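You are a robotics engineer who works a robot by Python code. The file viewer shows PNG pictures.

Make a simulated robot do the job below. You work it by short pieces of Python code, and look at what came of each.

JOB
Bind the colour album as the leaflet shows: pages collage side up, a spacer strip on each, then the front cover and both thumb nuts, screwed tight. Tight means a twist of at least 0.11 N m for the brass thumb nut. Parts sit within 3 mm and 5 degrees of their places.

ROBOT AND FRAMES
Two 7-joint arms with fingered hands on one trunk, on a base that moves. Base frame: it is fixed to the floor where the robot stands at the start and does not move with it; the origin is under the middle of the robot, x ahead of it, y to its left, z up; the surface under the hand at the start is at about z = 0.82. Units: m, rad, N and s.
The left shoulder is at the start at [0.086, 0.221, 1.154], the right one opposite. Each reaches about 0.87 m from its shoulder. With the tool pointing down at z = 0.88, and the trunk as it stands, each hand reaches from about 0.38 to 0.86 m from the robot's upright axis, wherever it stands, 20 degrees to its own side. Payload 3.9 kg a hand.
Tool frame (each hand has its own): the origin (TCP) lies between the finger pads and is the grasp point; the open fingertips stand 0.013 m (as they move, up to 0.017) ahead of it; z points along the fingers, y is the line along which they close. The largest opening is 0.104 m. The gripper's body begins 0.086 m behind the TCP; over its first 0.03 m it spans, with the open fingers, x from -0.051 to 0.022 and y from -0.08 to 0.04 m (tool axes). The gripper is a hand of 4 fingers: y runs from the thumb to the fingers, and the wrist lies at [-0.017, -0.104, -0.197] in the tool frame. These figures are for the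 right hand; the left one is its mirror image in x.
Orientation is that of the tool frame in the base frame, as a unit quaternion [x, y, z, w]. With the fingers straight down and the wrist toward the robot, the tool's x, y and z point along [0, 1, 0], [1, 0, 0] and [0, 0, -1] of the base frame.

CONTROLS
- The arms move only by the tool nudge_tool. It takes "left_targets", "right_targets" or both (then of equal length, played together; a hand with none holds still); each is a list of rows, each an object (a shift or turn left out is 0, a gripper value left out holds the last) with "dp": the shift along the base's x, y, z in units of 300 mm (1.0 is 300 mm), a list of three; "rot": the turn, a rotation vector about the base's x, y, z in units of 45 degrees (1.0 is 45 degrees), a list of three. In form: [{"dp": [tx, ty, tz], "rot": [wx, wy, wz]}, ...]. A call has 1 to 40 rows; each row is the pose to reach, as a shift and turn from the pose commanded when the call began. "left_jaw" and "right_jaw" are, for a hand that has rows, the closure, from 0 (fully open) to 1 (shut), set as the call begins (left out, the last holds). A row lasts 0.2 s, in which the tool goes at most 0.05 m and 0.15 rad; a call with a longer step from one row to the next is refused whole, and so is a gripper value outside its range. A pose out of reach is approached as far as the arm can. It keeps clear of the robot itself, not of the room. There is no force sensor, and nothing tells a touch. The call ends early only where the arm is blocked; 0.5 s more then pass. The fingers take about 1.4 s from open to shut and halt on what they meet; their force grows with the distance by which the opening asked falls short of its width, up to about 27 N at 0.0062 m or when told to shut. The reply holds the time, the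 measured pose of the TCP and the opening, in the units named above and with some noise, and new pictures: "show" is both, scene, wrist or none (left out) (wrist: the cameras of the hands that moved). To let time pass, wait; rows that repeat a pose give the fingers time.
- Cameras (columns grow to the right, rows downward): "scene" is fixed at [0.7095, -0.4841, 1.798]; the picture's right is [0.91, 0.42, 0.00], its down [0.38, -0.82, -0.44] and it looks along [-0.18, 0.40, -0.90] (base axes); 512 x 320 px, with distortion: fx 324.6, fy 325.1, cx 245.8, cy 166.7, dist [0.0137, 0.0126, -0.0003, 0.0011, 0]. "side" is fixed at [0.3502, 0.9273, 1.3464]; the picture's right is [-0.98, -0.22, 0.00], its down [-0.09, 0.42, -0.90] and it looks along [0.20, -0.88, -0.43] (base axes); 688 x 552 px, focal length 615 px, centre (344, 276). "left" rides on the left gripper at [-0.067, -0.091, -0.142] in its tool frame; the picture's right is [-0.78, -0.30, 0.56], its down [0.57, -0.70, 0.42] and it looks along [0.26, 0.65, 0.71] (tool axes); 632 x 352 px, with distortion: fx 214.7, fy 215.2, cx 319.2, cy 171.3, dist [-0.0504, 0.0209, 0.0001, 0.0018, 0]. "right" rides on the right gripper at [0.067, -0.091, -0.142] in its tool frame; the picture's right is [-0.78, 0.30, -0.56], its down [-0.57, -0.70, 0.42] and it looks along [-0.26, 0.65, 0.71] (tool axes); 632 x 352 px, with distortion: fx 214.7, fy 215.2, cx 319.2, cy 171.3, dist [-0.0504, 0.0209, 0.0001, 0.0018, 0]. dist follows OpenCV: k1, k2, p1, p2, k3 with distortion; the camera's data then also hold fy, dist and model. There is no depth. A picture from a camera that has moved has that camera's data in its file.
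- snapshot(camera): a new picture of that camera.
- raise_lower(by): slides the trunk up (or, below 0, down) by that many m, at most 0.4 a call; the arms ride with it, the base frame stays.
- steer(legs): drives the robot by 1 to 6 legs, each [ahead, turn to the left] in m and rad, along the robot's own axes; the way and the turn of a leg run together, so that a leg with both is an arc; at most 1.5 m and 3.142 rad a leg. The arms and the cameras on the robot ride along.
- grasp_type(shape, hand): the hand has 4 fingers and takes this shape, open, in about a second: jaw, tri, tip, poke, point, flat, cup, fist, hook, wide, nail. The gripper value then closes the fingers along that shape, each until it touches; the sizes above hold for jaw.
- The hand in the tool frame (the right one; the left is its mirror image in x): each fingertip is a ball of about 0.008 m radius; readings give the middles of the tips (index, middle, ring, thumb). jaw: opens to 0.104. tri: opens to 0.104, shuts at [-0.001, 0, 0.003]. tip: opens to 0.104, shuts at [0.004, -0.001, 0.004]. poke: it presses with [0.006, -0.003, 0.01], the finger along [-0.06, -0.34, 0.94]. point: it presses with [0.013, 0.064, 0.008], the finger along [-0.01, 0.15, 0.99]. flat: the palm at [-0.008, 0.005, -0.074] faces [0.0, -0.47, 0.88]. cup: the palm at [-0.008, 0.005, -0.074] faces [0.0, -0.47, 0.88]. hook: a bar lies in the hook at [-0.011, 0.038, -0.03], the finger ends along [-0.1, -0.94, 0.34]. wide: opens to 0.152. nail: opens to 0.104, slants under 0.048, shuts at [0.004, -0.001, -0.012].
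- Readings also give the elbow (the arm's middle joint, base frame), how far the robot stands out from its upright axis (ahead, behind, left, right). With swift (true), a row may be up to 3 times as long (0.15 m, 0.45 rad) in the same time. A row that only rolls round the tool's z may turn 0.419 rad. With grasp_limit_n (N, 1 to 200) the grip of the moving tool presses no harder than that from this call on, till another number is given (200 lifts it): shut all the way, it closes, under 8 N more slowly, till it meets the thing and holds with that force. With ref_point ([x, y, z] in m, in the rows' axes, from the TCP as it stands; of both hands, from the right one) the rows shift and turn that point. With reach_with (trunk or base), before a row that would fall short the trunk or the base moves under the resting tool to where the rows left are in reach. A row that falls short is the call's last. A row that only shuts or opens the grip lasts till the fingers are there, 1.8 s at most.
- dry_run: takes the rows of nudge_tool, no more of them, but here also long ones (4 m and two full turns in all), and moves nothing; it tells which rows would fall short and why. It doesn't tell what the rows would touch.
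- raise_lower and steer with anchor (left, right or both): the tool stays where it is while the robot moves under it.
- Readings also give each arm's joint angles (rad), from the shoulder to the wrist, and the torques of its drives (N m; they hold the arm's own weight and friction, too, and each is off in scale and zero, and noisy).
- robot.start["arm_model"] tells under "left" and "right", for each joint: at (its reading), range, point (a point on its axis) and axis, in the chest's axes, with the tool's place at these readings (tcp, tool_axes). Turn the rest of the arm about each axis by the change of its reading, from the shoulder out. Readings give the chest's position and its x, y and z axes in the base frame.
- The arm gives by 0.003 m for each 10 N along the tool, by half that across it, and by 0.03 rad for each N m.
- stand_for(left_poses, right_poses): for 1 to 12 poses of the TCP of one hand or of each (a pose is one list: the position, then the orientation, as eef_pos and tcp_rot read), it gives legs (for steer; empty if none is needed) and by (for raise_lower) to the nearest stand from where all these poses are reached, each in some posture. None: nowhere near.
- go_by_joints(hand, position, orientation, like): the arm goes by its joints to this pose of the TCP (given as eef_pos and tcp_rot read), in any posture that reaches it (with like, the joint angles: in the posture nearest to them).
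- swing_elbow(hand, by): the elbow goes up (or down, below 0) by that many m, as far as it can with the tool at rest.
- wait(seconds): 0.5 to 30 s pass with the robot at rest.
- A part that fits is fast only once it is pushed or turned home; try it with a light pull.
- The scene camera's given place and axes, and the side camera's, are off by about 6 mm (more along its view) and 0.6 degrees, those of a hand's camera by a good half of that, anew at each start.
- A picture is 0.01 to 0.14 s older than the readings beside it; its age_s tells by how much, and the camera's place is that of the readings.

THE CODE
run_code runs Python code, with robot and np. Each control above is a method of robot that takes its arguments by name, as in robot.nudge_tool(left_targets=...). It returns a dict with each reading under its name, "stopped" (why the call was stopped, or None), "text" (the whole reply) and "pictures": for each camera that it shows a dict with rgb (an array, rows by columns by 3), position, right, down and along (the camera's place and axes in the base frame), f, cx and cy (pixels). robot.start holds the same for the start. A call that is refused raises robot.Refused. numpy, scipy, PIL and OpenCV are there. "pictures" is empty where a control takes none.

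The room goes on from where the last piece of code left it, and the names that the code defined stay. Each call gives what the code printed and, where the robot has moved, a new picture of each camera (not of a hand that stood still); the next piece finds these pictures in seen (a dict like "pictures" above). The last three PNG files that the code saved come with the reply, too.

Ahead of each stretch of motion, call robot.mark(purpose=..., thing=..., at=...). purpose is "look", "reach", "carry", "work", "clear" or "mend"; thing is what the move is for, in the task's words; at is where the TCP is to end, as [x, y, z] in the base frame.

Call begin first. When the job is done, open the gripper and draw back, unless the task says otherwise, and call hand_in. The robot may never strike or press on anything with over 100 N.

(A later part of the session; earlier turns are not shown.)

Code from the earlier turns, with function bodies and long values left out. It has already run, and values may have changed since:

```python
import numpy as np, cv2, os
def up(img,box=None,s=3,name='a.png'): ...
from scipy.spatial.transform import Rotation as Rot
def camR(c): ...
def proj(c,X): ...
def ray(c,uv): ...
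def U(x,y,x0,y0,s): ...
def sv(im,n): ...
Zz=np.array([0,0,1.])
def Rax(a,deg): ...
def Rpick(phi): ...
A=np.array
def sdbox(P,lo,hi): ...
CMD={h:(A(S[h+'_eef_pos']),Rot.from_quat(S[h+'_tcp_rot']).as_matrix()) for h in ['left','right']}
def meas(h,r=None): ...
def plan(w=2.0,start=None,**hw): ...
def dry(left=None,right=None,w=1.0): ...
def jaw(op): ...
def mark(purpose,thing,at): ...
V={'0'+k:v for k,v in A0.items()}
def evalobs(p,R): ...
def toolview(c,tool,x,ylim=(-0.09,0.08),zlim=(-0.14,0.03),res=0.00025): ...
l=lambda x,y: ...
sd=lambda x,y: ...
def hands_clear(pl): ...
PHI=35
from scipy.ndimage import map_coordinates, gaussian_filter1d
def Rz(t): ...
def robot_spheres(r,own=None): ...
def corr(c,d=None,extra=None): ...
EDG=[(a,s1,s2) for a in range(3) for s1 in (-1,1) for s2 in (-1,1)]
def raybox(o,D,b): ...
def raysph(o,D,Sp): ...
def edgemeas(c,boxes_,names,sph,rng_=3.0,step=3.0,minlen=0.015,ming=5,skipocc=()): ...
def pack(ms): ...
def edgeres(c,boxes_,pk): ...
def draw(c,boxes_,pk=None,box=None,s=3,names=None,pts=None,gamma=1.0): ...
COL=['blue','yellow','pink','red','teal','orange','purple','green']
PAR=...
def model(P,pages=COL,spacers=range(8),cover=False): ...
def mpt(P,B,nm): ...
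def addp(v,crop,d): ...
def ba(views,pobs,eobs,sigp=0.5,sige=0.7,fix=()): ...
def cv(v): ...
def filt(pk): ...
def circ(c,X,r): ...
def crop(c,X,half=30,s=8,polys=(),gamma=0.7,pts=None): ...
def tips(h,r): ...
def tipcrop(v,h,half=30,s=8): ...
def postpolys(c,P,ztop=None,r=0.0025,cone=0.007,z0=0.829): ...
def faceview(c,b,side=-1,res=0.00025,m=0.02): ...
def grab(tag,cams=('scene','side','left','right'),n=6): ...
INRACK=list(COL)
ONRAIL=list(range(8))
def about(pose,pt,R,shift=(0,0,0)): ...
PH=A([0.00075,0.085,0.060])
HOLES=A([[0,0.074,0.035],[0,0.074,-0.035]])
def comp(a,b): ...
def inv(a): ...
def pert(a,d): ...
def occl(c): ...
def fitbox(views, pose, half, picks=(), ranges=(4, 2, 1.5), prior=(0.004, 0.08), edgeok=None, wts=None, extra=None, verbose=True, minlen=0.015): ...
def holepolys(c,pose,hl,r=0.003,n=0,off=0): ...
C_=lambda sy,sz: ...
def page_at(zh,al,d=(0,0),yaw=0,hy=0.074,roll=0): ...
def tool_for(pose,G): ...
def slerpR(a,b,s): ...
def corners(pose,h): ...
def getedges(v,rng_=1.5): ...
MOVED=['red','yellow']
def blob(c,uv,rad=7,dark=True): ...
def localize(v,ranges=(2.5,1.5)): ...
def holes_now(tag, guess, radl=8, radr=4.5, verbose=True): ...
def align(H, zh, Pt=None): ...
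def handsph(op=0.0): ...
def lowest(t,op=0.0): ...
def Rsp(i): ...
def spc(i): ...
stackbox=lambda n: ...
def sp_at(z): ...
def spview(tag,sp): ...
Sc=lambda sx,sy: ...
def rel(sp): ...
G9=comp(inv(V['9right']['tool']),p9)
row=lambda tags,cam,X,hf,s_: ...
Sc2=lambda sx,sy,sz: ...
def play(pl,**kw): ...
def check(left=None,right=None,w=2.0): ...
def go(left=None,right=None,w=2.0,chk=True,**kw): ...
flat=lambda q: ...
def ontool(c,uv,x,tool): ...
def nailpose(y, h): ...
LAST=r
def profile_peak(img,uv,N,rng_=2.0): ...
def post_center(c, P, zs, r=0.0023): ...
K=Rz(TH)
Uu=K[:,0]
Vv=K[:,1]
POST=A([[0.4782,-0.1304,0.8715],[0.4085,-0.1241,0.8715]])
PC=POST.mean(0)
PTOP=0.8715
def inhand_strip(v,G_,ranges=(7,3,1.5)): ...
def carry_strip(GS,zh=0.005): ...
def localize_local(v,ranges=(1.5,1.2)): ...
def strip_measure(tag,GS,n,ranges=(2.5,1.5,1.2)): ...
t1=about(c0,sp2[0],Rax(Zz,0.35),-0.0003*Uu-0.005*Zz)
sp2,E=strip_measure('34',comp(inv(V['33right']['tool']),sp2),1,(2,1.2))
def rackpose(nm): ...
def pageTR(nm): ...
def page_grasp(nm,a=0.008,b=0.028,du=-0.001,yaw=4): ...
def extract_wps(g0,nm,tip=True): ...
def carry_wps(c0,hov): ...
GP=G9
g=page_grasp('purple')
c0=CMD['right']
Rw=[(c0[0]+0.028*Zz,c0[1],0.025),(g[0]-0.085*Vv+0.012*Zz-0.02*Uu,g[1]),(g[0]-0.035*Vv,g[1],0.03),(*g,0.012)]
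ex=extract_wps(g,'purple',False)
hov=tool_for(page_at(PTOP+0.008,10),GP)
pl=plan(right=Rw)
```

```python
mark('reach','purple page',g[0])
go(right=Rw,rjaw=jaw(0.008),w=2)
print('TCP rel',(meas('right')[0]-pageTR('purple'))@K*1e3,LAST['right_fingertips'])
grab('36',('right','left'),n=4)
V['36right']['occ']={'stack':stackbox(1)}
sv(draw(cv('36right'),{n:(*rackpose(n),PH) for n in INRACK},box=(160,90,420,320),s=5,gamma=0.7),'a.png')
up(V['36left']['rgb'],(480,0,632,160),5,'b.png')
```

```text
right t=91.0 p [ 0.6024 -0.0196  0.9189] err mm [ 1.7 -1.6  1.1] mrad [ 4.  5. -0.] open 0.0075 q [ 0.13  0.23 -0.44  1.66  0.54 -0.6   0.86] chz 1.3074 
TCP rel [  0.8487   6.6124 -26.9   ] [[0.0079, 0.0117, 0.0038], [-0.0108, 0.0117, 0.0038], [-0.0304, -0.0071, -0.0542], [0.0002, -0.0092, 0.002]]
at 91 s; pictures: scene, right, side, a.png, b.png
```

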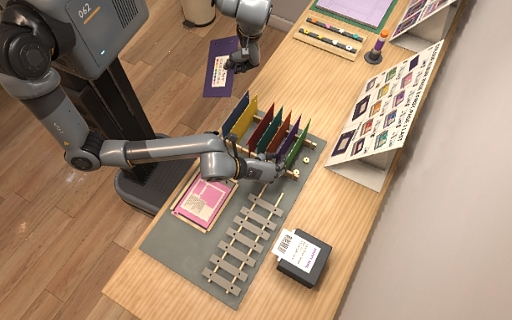

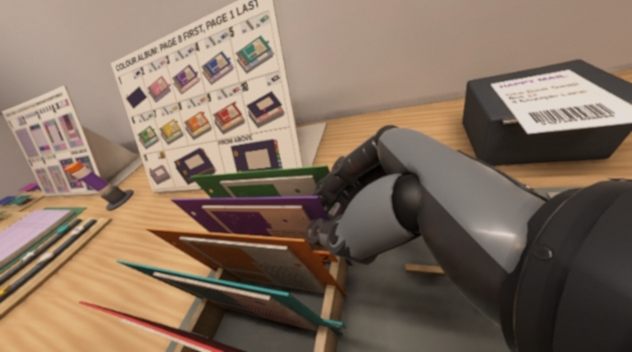

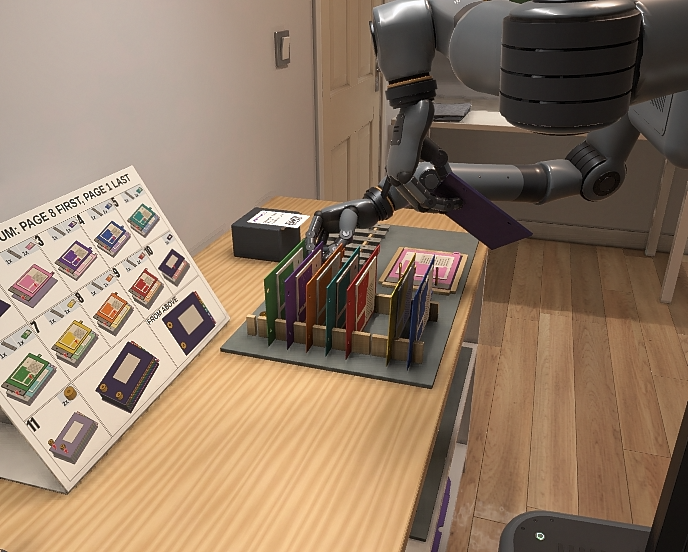

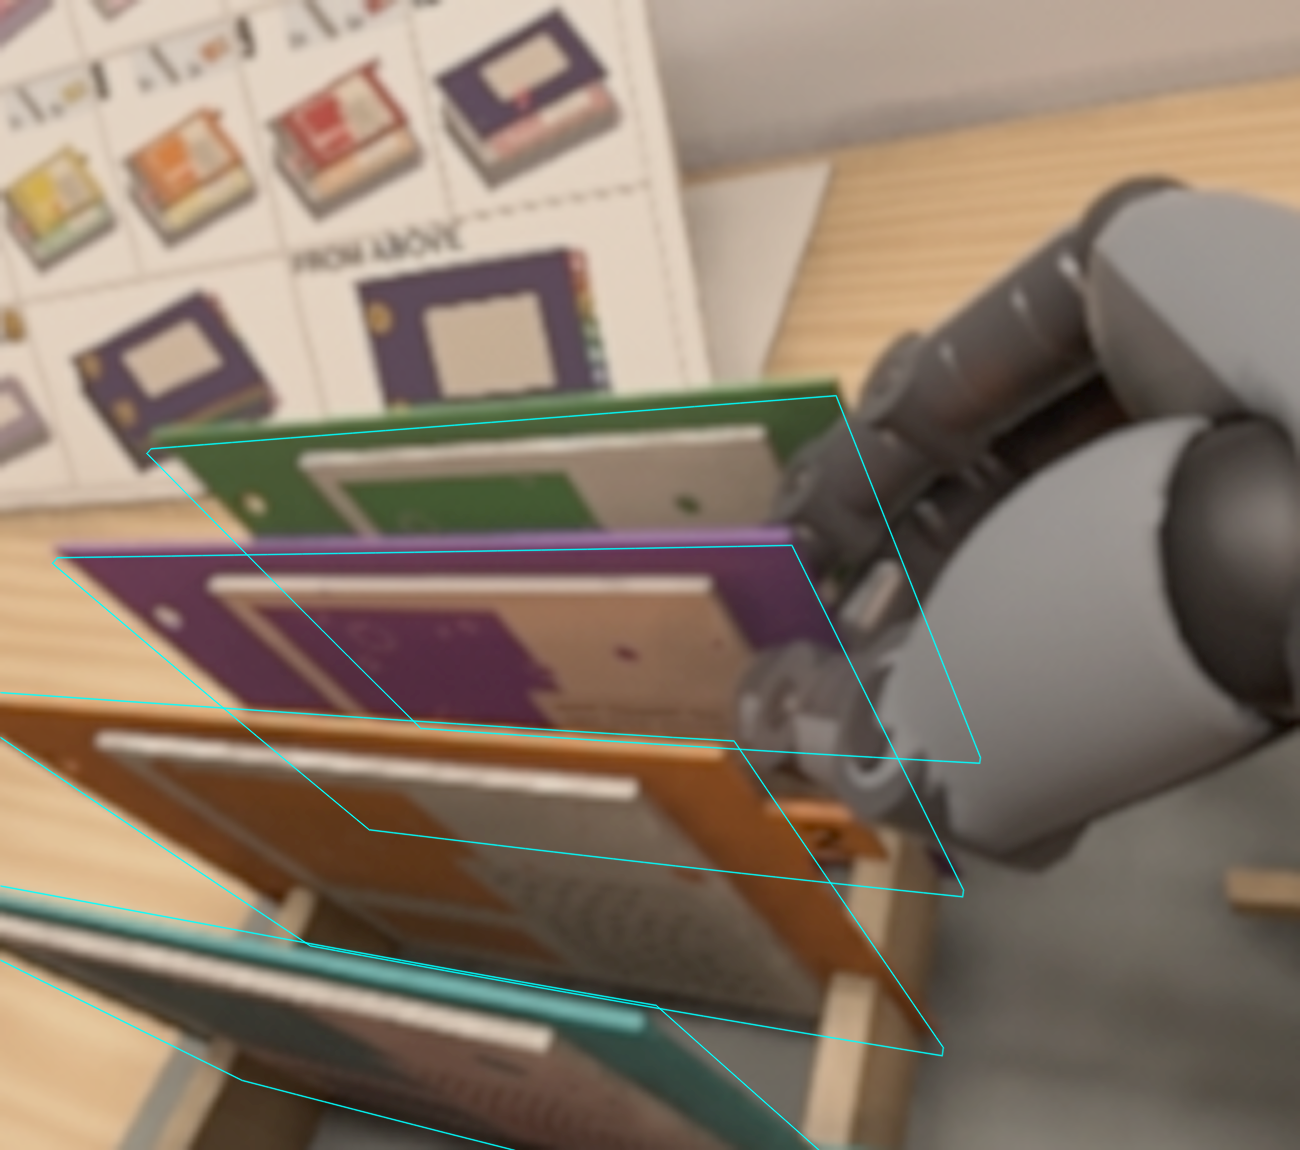

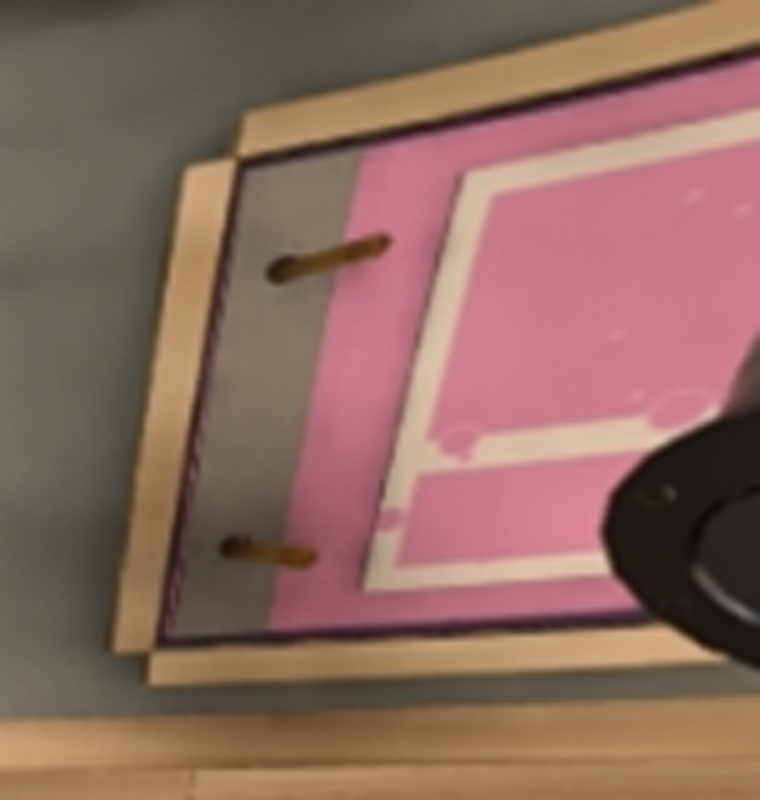

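```python
c0=CMD['right']
go(right=[(c0[0]+0.002*Vv-0.0005*Uu,c0[1])],w=1,rjaw=1.0,grasp_limit_n=22)
print(LAST['right_fingertips'])
if LAST['right_opening']>0.0005: play({'right':[CMD['right']]}); print(LAST['right_fingertips'])
Gr=comp(inv(meas('right')),rackpose('purple'))
ex=extract_wps(CMD['right'],'purple',False)
mark('carry','purple page',ex[-1][0])
go(right=ex,w=1.5); INRACK.remove('purple'); MOVED+=['orange','green']
print(LAST['right_fingertips'])
grab('37',('right',),n=5)
pose=comp(meas('right'),Gr)
sv(draw(cv('37right'),{'obj':(*pose,PH)},box=(140,140,420,320),s=5,gamma=0.7,pts=pose[0]+HOLES@pose[1].T),'a.png')
```

```text
right t=91.9 p [ 0.5987 -0.0169  0.9169] err mm [-1.7 -0.9 -0.9] mrad [ 2.  5. -2.] open 0.0011 q [ 0.12  0.22 -0.44  1.66  0.53 -0.61  0.87] chz 1.3064 
[[0.0069, 0.0071, 0.0029], [-0.0109, 0.0082, 0.0027], [-0.0306, -0.0073, -0.0561], [-0.0002, -0.0059, 0.0024]]
right t=92.5 p [ 0.5985 -0.0167  0.9169] err mm [-1.9 -0.7 -0.9] mrad [ 2.  1. -1.] open 0.0007 q [ 0.12  0.22 -0.44  1.66  0.52 -0.6   0.87] chz 1.3064 
[[0.0069, 0.0071, 0.0029], [-0.0109, 0.0082, 0.0027], [-0.0295, -0.0065, -0.0611], [-0.0001, -0.0048, 0.0016]]
right t=94.2 p [ 0.5969 -0.045   0.9784] err mm [-1.7  1.  -1.4] mrad [-3.  8.  4.] open 0.0007 q [ 0.11  0.3  -0.38  1.84  0.61 -0.73  0.9 ] chz 1.3064 
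[[0.0069, 0.0071, 0.0029], [-0.0112, 0.007, 0.003], [-0.0301, -0.0049, -0.0636], [-0.0001, -0.0048, 0.0016]]
at 94 s; pictures: scene, right, side, a.png
```

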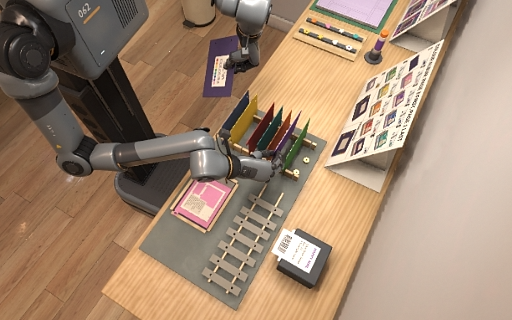

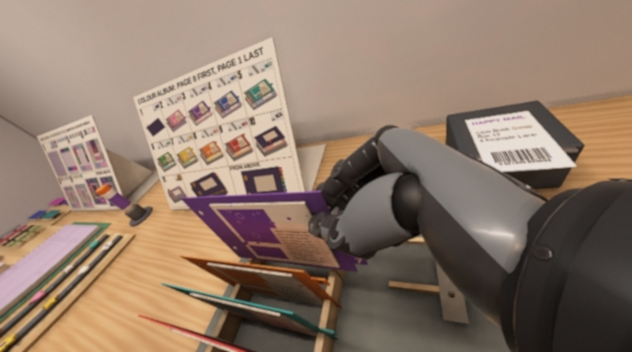

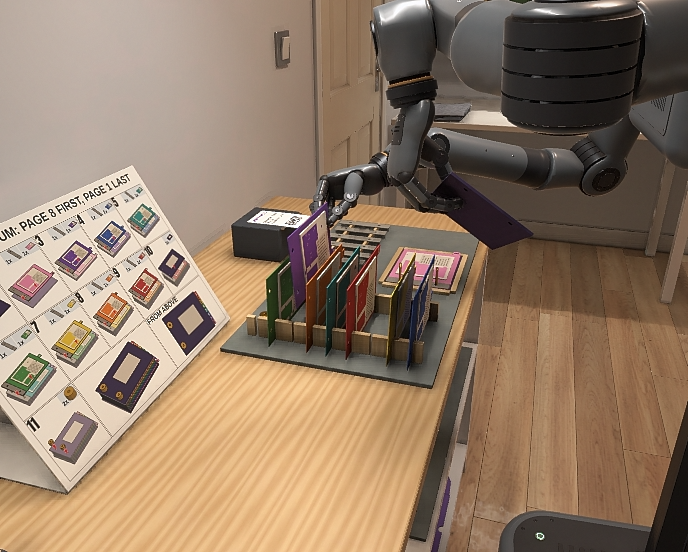

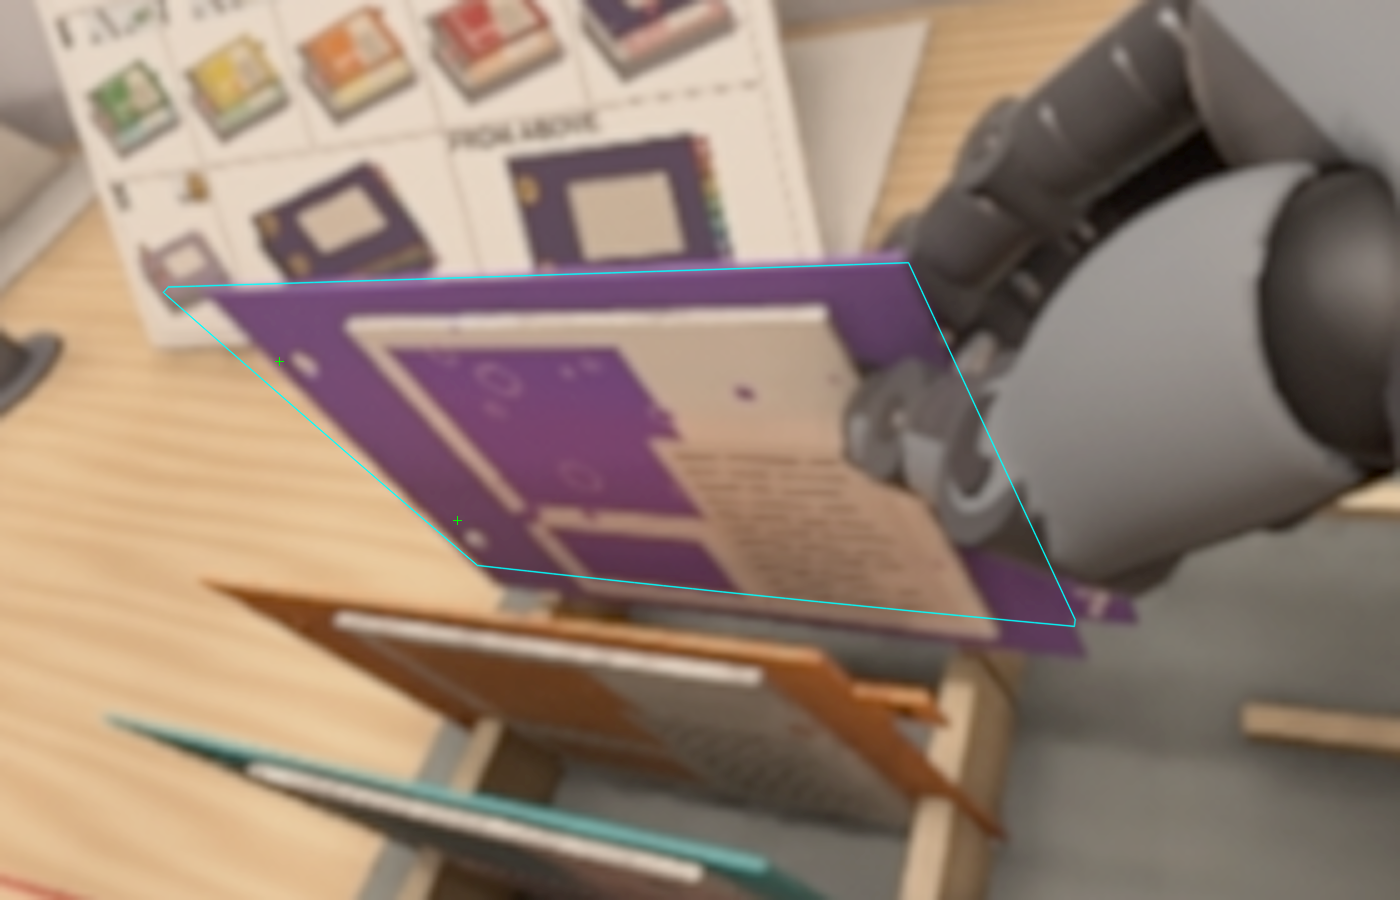

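```python
Cf=lambda sy,sz:A([-0.0007,sy*PH[1],sz*PH[2]])
pk=lambda x,y:U(x,y,140,140,5)
picks=[('37right',Cf(-1,1),pk(903,254)),('37right',Cf(-1,-1),pk(1086,657)),('37right',HOLES[0],pk(304,363)),('37right',HOLES[1],pk(476,539)),('37right',Cf(1,-1),pk(497,585))]
def pinch_prior(tool):
    def ex(q):
        l=(tool[0]+tool[1]@A([0,0.001,0.003])-q[0])@q[1]; return [l[0]/0.001]
    return ex
pose,E=fitbox(['37right'],pose,PH,picks,ranges=(1.5,),extra=pinch_prior(meas('right')),prior=(0.006,0.1))
G=comp(inv(meas('right')),pose); print('rel rack',np.degrees(Rot.from_matrix(G[1]@Gr[1].T).as_rotvec()),'rel pink',np.degrees(Rot.from_matrix(G[1]@G9[1].T).as_rotvec()),inv(G)[0])
sv(draw(cv('37right'),{'obj':(*pose,PH)},E['37right'],box=(160,170,380,290),s=5,pts=pose[0]+HOLES@pose[1].T),'a.png')
def carry_page(G,nm,zh=0.010,al=10,hy=0.074):
    hov=tool_for(page_at(PTOP+zh,al,hy=hy),G); wp=carry_wps(CMD['right'],hov); pl=plan(right=wp)
    cl=min(sdbox(corners(comp(t,G),PH),[0.39,-0.045,0.8],[0.66,0.17,0.947])[corners(comp(t,G),PH)[:,2]<2].min() for t in pl['right'][6:]); zm=min(corners(comp(t,G),PH)[:,2].min() for t in pl['right'])
    print('rack clearance after slide %.3f page zmin %.3f'%(cl,zm))
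    mark('carry',nm,hov[0]); go(right=wp)
carry_page(G,'purple page')
def page_measure(tag,G,n,half=PH,holes=HOLES,ranges=(6,3,1.5)):
    grab(tag,('left','right'))
    pose=comp(meas('right'),G)
    for c in ('left','right'): V[tag+c]['occ']={'stack':stackbox(n),'obj':(*pose,half+0.005)}; localize(tag+c)
    p2,E=fitbox([tag+'right',tag+'left'],pose,half,(),ranges=ranges,prior=(0.005,0.06))
    Hp=p2[0]+(holes+[-0.0004,0,0])@p2[1].T; print('edges: holes rel posts',((Hp-POST)@K*1e3).round(2).tolist(),'tilt %.1f'%np.degrees(np.arcsin(-p2[1][2,1])))
    H=holes_now(tag,Hp)
    im=np.hstack([draw(cv(tag+'left'),{'obj':(*p2,half)},E[tag+'left'],box=(510,10,632,145),s=5,pts=np.r_[H,POST]),draw(cv(tag+'right'),{'obj':(*p2,half)},E[tag+'right'],box=(165,165,385,300),s=5,pts=np.r_[H,POST])])
    return p2,Hp,H,im
p2,Hp,H,im=page_measure('38',G,1); sv(im,'b.png')
```

```text
{'37right': (141, 0.28)} [[-0.3, 0.4], [0.5, 0.2], [0.5, -0.2], [-0.1, -0.4], [-0.3, 0.3]]
rel rack [ 1.0506 -2.7337  4.1678] rel pink [-1.6184 -2.0822 -2.9216] [-0.0028 -0.0751  0.0299]
rack clearance after slide 0.012 page zmin 0.879
right t=98.3 p [ 0.4583 -0.2752  0.908 ] err mm [-1.5  0.5 -2.2] mrad [-1. -1.  3.] open 0.0011 q [ 0.31  0.82 -0.31  1.42  1.53 -1.77  1.36] chz 1.3076 
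{'38right': (134, 0.25), '38left': (83, 0.07)} []
edges: holes rel posts [[2.67, -0.57, 2.45], [2.66, 0.1, 1.26]] tilt 13.5
hole 0 rel post mm [ 2.61 -0.71  2.18] [array([0.2, 0.5]), array([-0.4, -0.3])]
hole 1 rel post mm [4.8  4.75 9.86] [array([-0.5, -0.6]), array([0.5, 0.5])]
at 98 s; pictures: scene, right, side, a.png, b.png
```

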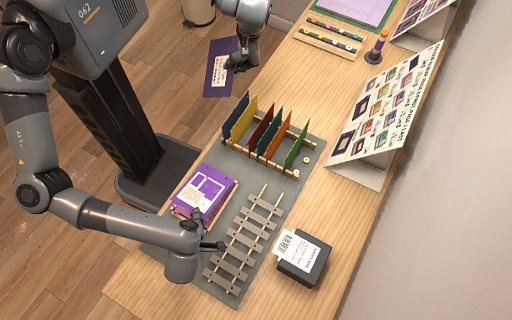

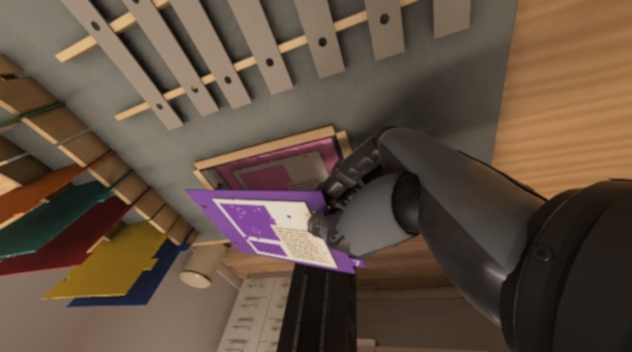

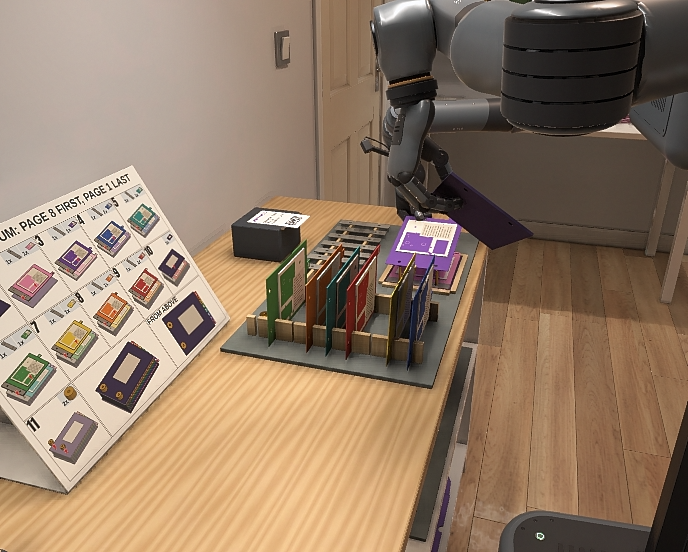

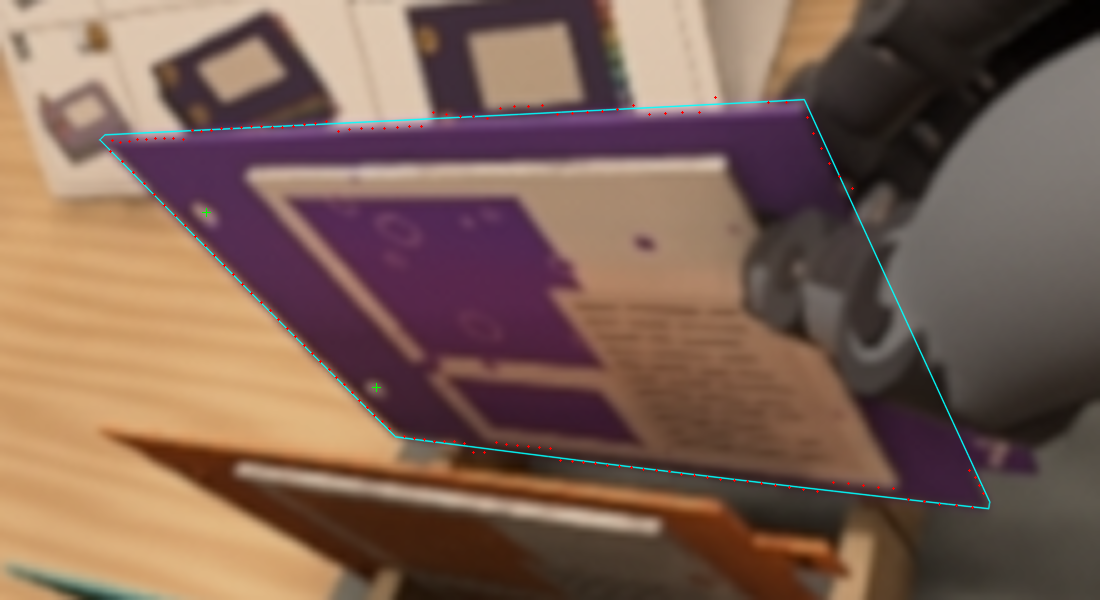

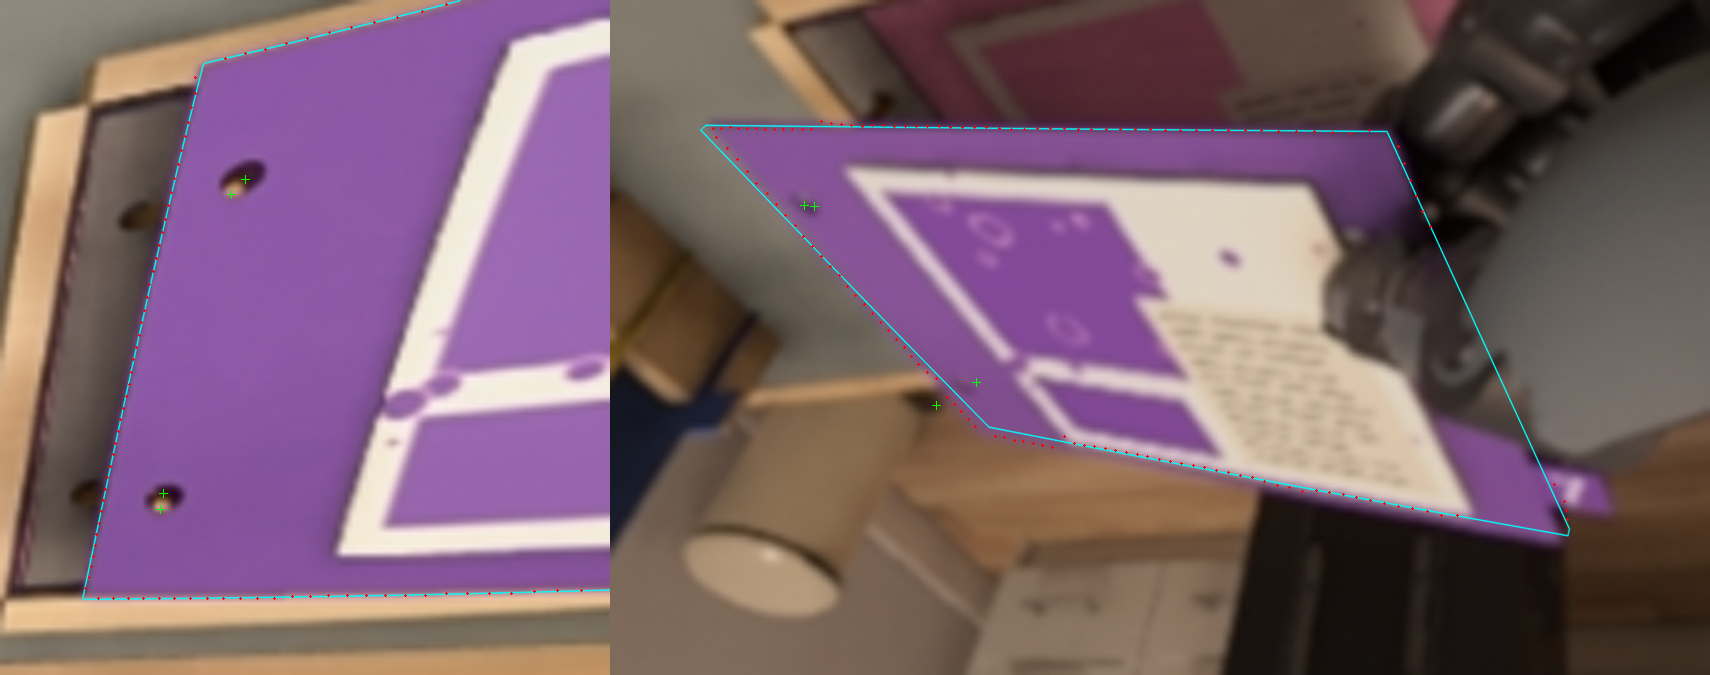

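```python
import inspect
INCOL=None
def edgemeas(c,boxes_,names,sph,rng_=3.0,step=3.0,minlen=0.015,ming=5,skipocc=()):
    img=c['rgb'].astype(np.float32); H,W=img.shape[:2]; o=c['position']; out=[]
    for nm in names:
        cen,R,h=boxes_[nm][:3]; ol=(o-cen)@R; ref=None
        if INCOL is not None and nm=='obj':
            us=proj(c,cen+A(INCOL)@R.T); us=us[(us[:,0]>1)&(us[:,0]<W-2)&(us[:,1]>1)&(us[:,1]<H-2)]
            if len(us): cc=img[us[:,1].round().astype(int),us[:,0].round().astype(int)]; ref=np.median(cc/(cc.sum(1)[:,None]+10),0)
        for a,s1,s2 in EDG:
            b1,b2=[(1,2),(0,2),(0,1)][a]
            if 2*h[a]<minlen or (s1*ol[b1]>h[b1])==(s2*ol[b2]>h[b2]): continue
            e=np.zeros((2,3)); e[:,a]=[-1,1]; e[:,b1]=s1; e[:,b2]=s2
            E=cen+(e*h)@R.T
            if ((E-o)@camR(c)[2]).min()<0.03: continue
            n=int(np.clip(np.linalg.norm(np.diff(proj(c,E),axis=0))/step,0,60))
            if n<3: continue
            s=(np.arange(1,n)+0.0)/n; L=e[0]+(e[1]-e[0])*s[:,None]; X=cen+(L*h)@R.T
            uv=proj(c,X); T=proj(c,X+R[:,a]*1e-3)-uv; T/=np.linalg.norm(T,axis=1)[:,None]; N=np.c_[-T[:,1],T[:,0]]
            N*=np.sign(((proj(c,X+(cen-X)*0.2)-uv)*N).sum(1))[:,None]   # N points inward
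            Y=(X-o)@camR(c).T
            ok=(uv[:,0]>5)&(uv[:,0]<W-6)&(uv[:,1]>5)&(uv[:,1]<H-6)&(np.hypot(Y[:,0],Y[:,1])/Y[:,2]<1.9)
            if not ok.any(): continue
            L,X,uv,T,N=[z[ok] for z in (L,X,uv,T,N)]; dist=np.linalg.norm(X-o,axis=1); ok=np.ones(len(X),bool)
            for off in (-2.5,0,2.5):
                D=ray(c,uv+off*N)
                if sph is not None: ok&=raysph(o,D,sph)>dist
                for n2,b in boxes_.items():
                    if n2!=nm and n2 not in ('mat','back') and (nm,n2) not in skipocc: ok&=raybox(o,D,b)>dist-0.004
            if not ok.any(): continue
            L,uv,T,N=[z[ok] for z in (L,uv,T,N)]
            tt=np.arange(-rng_-2,rng_+2.01,0.25); G=uv[:,None,None]+tt[None,:,None,None]*N[:,None,None]+A([-1,0,1.])[None,None,:,None]*T[:,None,None]
            Pf=cv2.remap(img,G[...,0].reshape(len(uv),-1).astype(np.float32),G[...,1].reshape(len(uv),-1).astype(np.float32),cv2.INTER_CUBIC).reshape(len(uv),len(tt),3,3).mean(2)
            g=np.linalg.norm(gaussian_filter1d(Pf,2.0,axis=1,order=1,mode='nearest'),axis=2)*4
            gw=g*np.exp(-0.5*(tt/(rng_*0.9))**2)
            if ref is not None: dc=np.linalg.norm(Pf/(Pf.sum(2)[...,None]+10)-ref,axis=2)
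            for i in range(len(uv)):
                pk=[j for j in range(8,len(tt)-8) if g[i,j]>=g[i,j-1] and g[i,j]>g[i,j+1] and g[i,j]>ming]
                if ref is not None: pk=[j for j in pk if dc[i,j-7]>dc[i,j+7]+0.008]
                if not pk: continue
                j=max(pk,key=lambda j:gw[i,j]); d=0.5*(g[i,j-1]-g[i,j+1])/(g[i,j-1]-2*g[i,j]+g[i,j+1])
                out.append((nm,L[i],uv[i]+N[i]*(tt[j]+0.25*d),N[i],g[i,j]))
    return out
PAGEPTS=[[0,y,z] for y in (0.058,0.065) for z in (-0.02,0,0.02)]
def page_fit(tag,pose,half=PH,holes=HOLES,ranges=(6,3,1.5),blobs=True):
    global INCOL
    INCOL=PAGEPTS
    try: p2,E=fitbox([tag+'right',tag+'left'],pose,half,(),ranges=ranges,prior=(0.005,0.06))
    finally: INCOL=None
    Hp=p2[0]+holes@p2[1].T; print('edges: holes rel posts',((Hp-POST)@K*1e3).round(2).tolist(),'tilt %.1f'%np.degrees(np.arcsin(-p2[1][2,1])))
    im=np.hstack([draw(cv(tag+'left'),{'obj':(*p2,half)},E[tag+'left'],box=(510,10,632,145),s=5,pts=np.r_[Hp,POST]),draw(cv(tag+'right'),{'obj':(*p2,half)},E[tag+'right'],box=(165,165,385,300),s=5,pts=np.r_[Hp,POST],gamma=0.7)])
    return p2,Hp,im
def page_measure(tag,G,n,half=PH,holes=HOLES,ranges=(8,4,2,1.5)):
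    grab(tag,('left','right'))
    pose=comp(meas('right'),G)
    for c in ('left','right'): V[tag+c]['occ']={'stack':stackbox(n),'obj':(*pose,half+0.005)}; localize(tag+c)
    return page_fit(tag,pose,half,holes,ranges)
p2,Hp,im=page_fit('38',p2,ranges=(4,2,1.5)); sv(im,'b.png')
```

```text
{'38right': (127, 0.2), '38left': (82, 0.11)} []
edges: holes rel posts [[3.0, -0.86, 1.66], [3.0, 0.68, 2.39]] tilt 13.9
at 98 s; pictures: b.png
```

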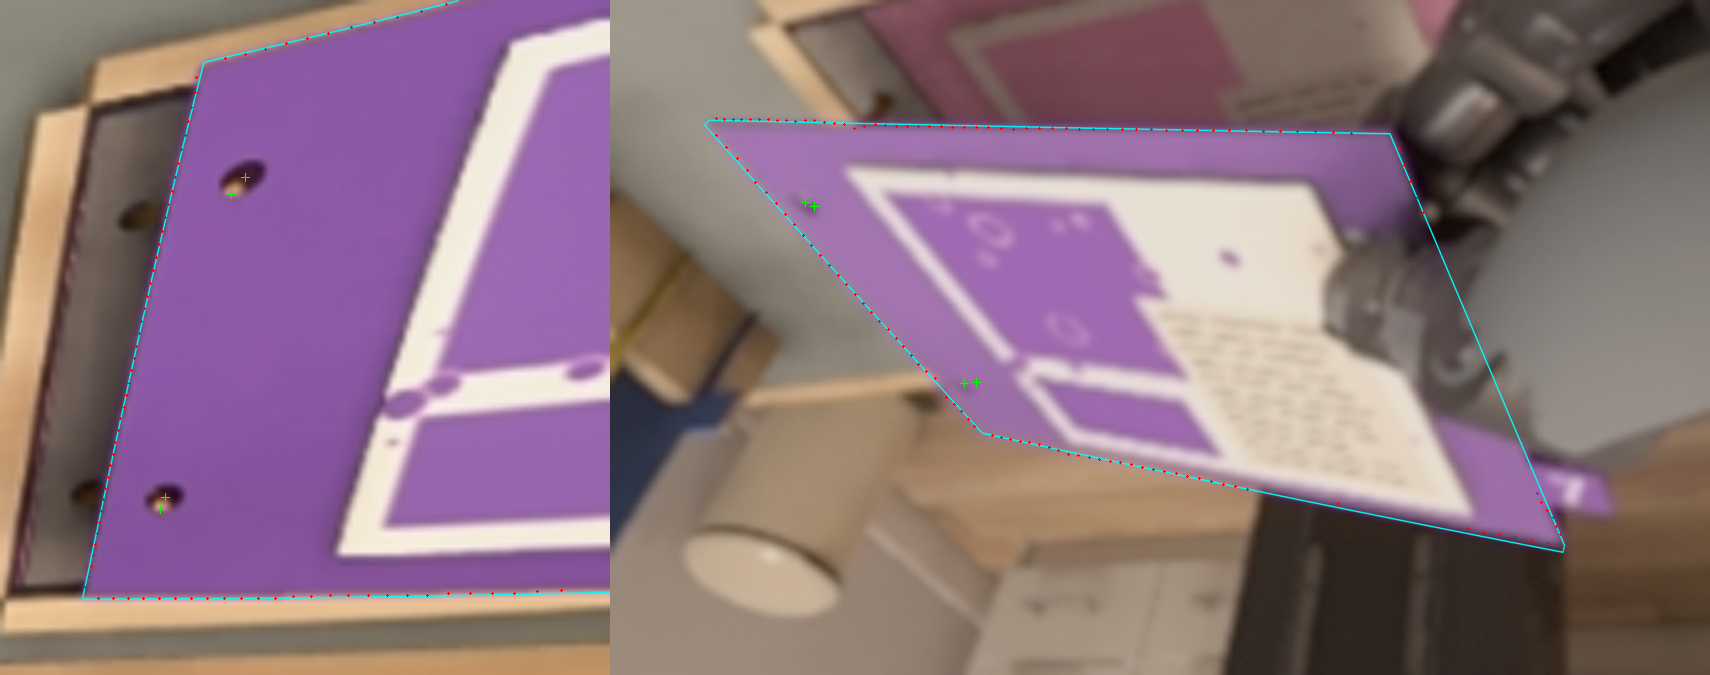

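```python
G=comp(inv(meas('right')),p2)
t1=align(Hp+[-0.0002,0,0],PTOP+0.002); t2=(t1[0]-0.013*Zz,t1[1])
mark('carry','purple page',t2[0])
go(right=[(*t1,0.002,0.012),(t1[0]-0.003*Zz,t1[1],0.003),(*t2,0.005)],w=1)
p2,Hp,im=page_measure('39',G,1,ranges=(5,2,1.5)); sv(im,'b.png')
```

```text
right t=100.0 p [ 0.4603 -0.2756  0.8962] err mm [ 0.4 -0.6 -1.2] mrad [-2.  8.  1.] open 0.001 q [ 0.33  0.8  -0.33  1.37  1.51 -1.77  1.32] chz 1.3076 
{'39right': (124, 0.22), '39left': (86, 0.14)} []
edges: holes rel posts [[0.62, -0.07, -10.11], [0.6, -0.23, -9.66]] tilt 14.1
at 100 s; pictures: scene, right, side, b.png
```

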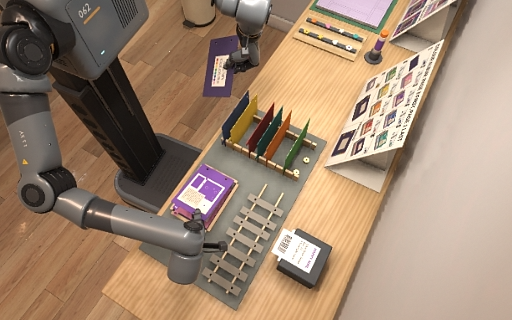

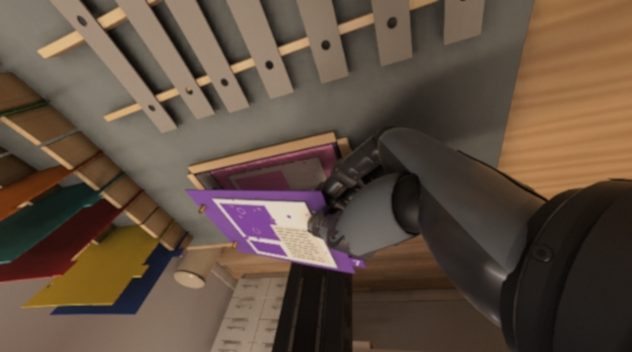

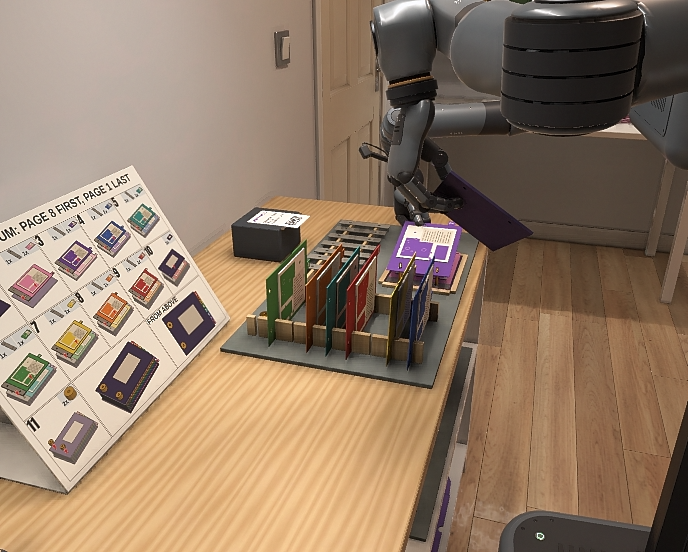

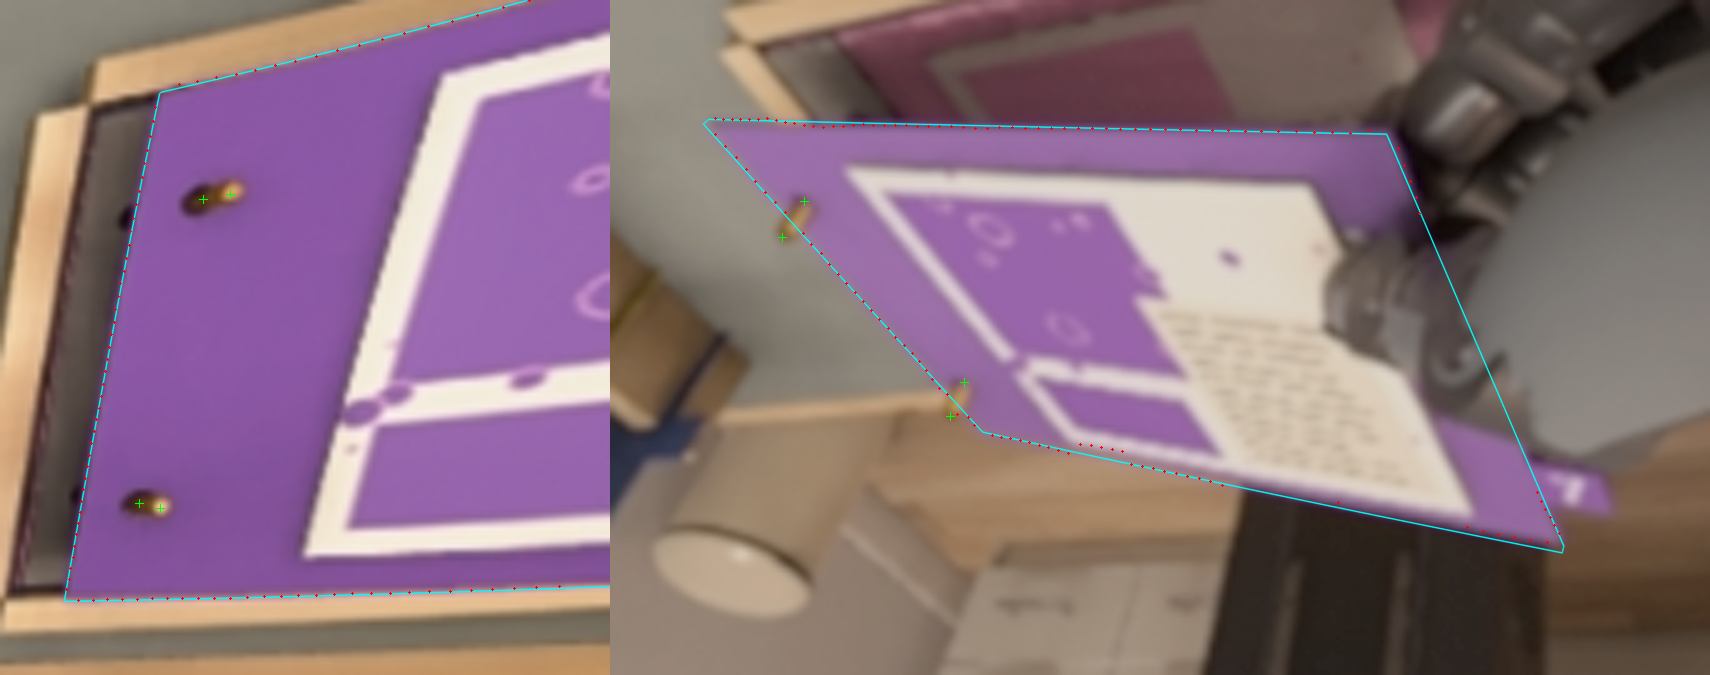

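```python
def stacktop(n): return 0.8320+0.0035*n
def page_release(Hp,n,nm,tilt,want=14.0):
    c0=CMD['right']; m0=Hp.mean(0); rot=-max(0,want-tilt)
    zh=stacktop(n)+0.007
    for k in range(30):
        low=about(c0,m0,Rax(Uu,rot),A([*(PC-m0)[:2],zh-m0[2]])*[0.7,0.7,1])
        if lowest(low,0.012)[0]>max(0.838,stacktop(n)+0.003): break
        zh+=0.001
    out1=(low[0]-0.022*Vv+[0,0,-0.004],Rax(Uu,-10)@low[1]); out2=(low[0]-0.047*Vv+[0,0,0.001],Rax(Uu,-13)@low[1])
    print('holes to %.4f lowest'%zh,[round(lowest(t,0.012)[0],4) for t in (low,out1,out2)])
    check(right=[low,out1,out2])
    mark('carry',nm,low[0]); go(right=[(*low,0.008,0.04)],w=1,chk=False)
    mark('clear',nm,out2[0]); play({'right':[CMD['right']]},rjaw=jaw(0.012),quiet=True)
    go(right=[(*out1,0.008,0.06),(*out2,0.015)],w=1.2,chk=False)
def strip_reach(i,dv=0.0,push=0.0,zc=0.8420):
    c0=CMD['right']; RS=Rsp(i); gs=spc(i)+0.0015*Uu+dv*Vv; gs[2]=zc
    a=gs+[0,0,0.05]
    Rw=[(c0[0]+[0.012,0,0.05],slerpR(c0[1],RS,0.14)),(c0[0]*0.3+a*0.7+[0,0,0.035],slerpR(c0[1],RS,0.75)),(gs+[0,0,0.028]-push*Vv,RS,0.03),(gs+[0,0,0.007]-push*Vv,RS,0.012),(gs,RS,0.004)]
    mark('reach','spacer strip',gs); go(right=Rw,rjaw=jaw(0.028),w=2)
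    print(LAST['right_fingertips'],(tips('right',LAST)[[0,1,3]]-spc(i))@K*1e3)
page_release(Hp,1,'purple page',14.1)
grab('40',('right',),n=3); sv(crop(cv('40right'),PC-0.07*Vv-0.03*Zz,110,3),'a.png')
strip_reach(1)
grab('41',('right','left'),n=4)
sv(np.hstack([draw(cv('41right'),model(PAR,[],ONRAIL),box=(205,150,375,320),s=4,gamma=0.7,names=['s1','s2']),cv2.resize(V['41left']['rgb'][0:170,462:632],None,fx=4,fy=4,interpolation=cv2.INTER_CUBIC)]),'b.png')
```

```text
holes to 0.8475 lowest [np.float64(0.8395), np.float64(0.8424), np.float64(0.8497)]
right t=100.8 p [ 0.4578 -0.2758  0.8819] err mm [-1.7 -1.  -1.4] mrad [-1.  7.  0.] open 0.001 q [ 0.34  0.78 -0.35  1.33  1.5  -1.75  1.29] chz 1.3076 
right t=103.7 p [ 0.4525 -0.3214  0.8832] err mm [-2.7  0.2 -1.1] mrad [ 2.  3. -3.] open 0.012 q [ 0.33  0.87 -0.39  1.41  1.38 -1.77  1.38] chz 1.3076 
right t=109.2 p [ 0.623  -0.1494  0.8409] err mm [-0.5 -0.7 -1.1] mrad [-2.  2. -3.] open 0.027 q [ 0.73  0.46 -0.61  0.99  1.39 -1.2  -1.25] chz 1.3076 
[[0.0094, 0.0219, 0.0037], [-0.0108, 0.0218, 0.0043], [-0.0301, -0.0068, -0.0535], [-0.0001, -0.0229, 0.0029]] [[ -8.2532  21.192   -0.2994]
 [ 11.9449  20.9933  -0.9376]
 [  1.0323 -23.6516   0.5763]]
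at 109 s; pictures: scene, right, side, a.png, b.png
```

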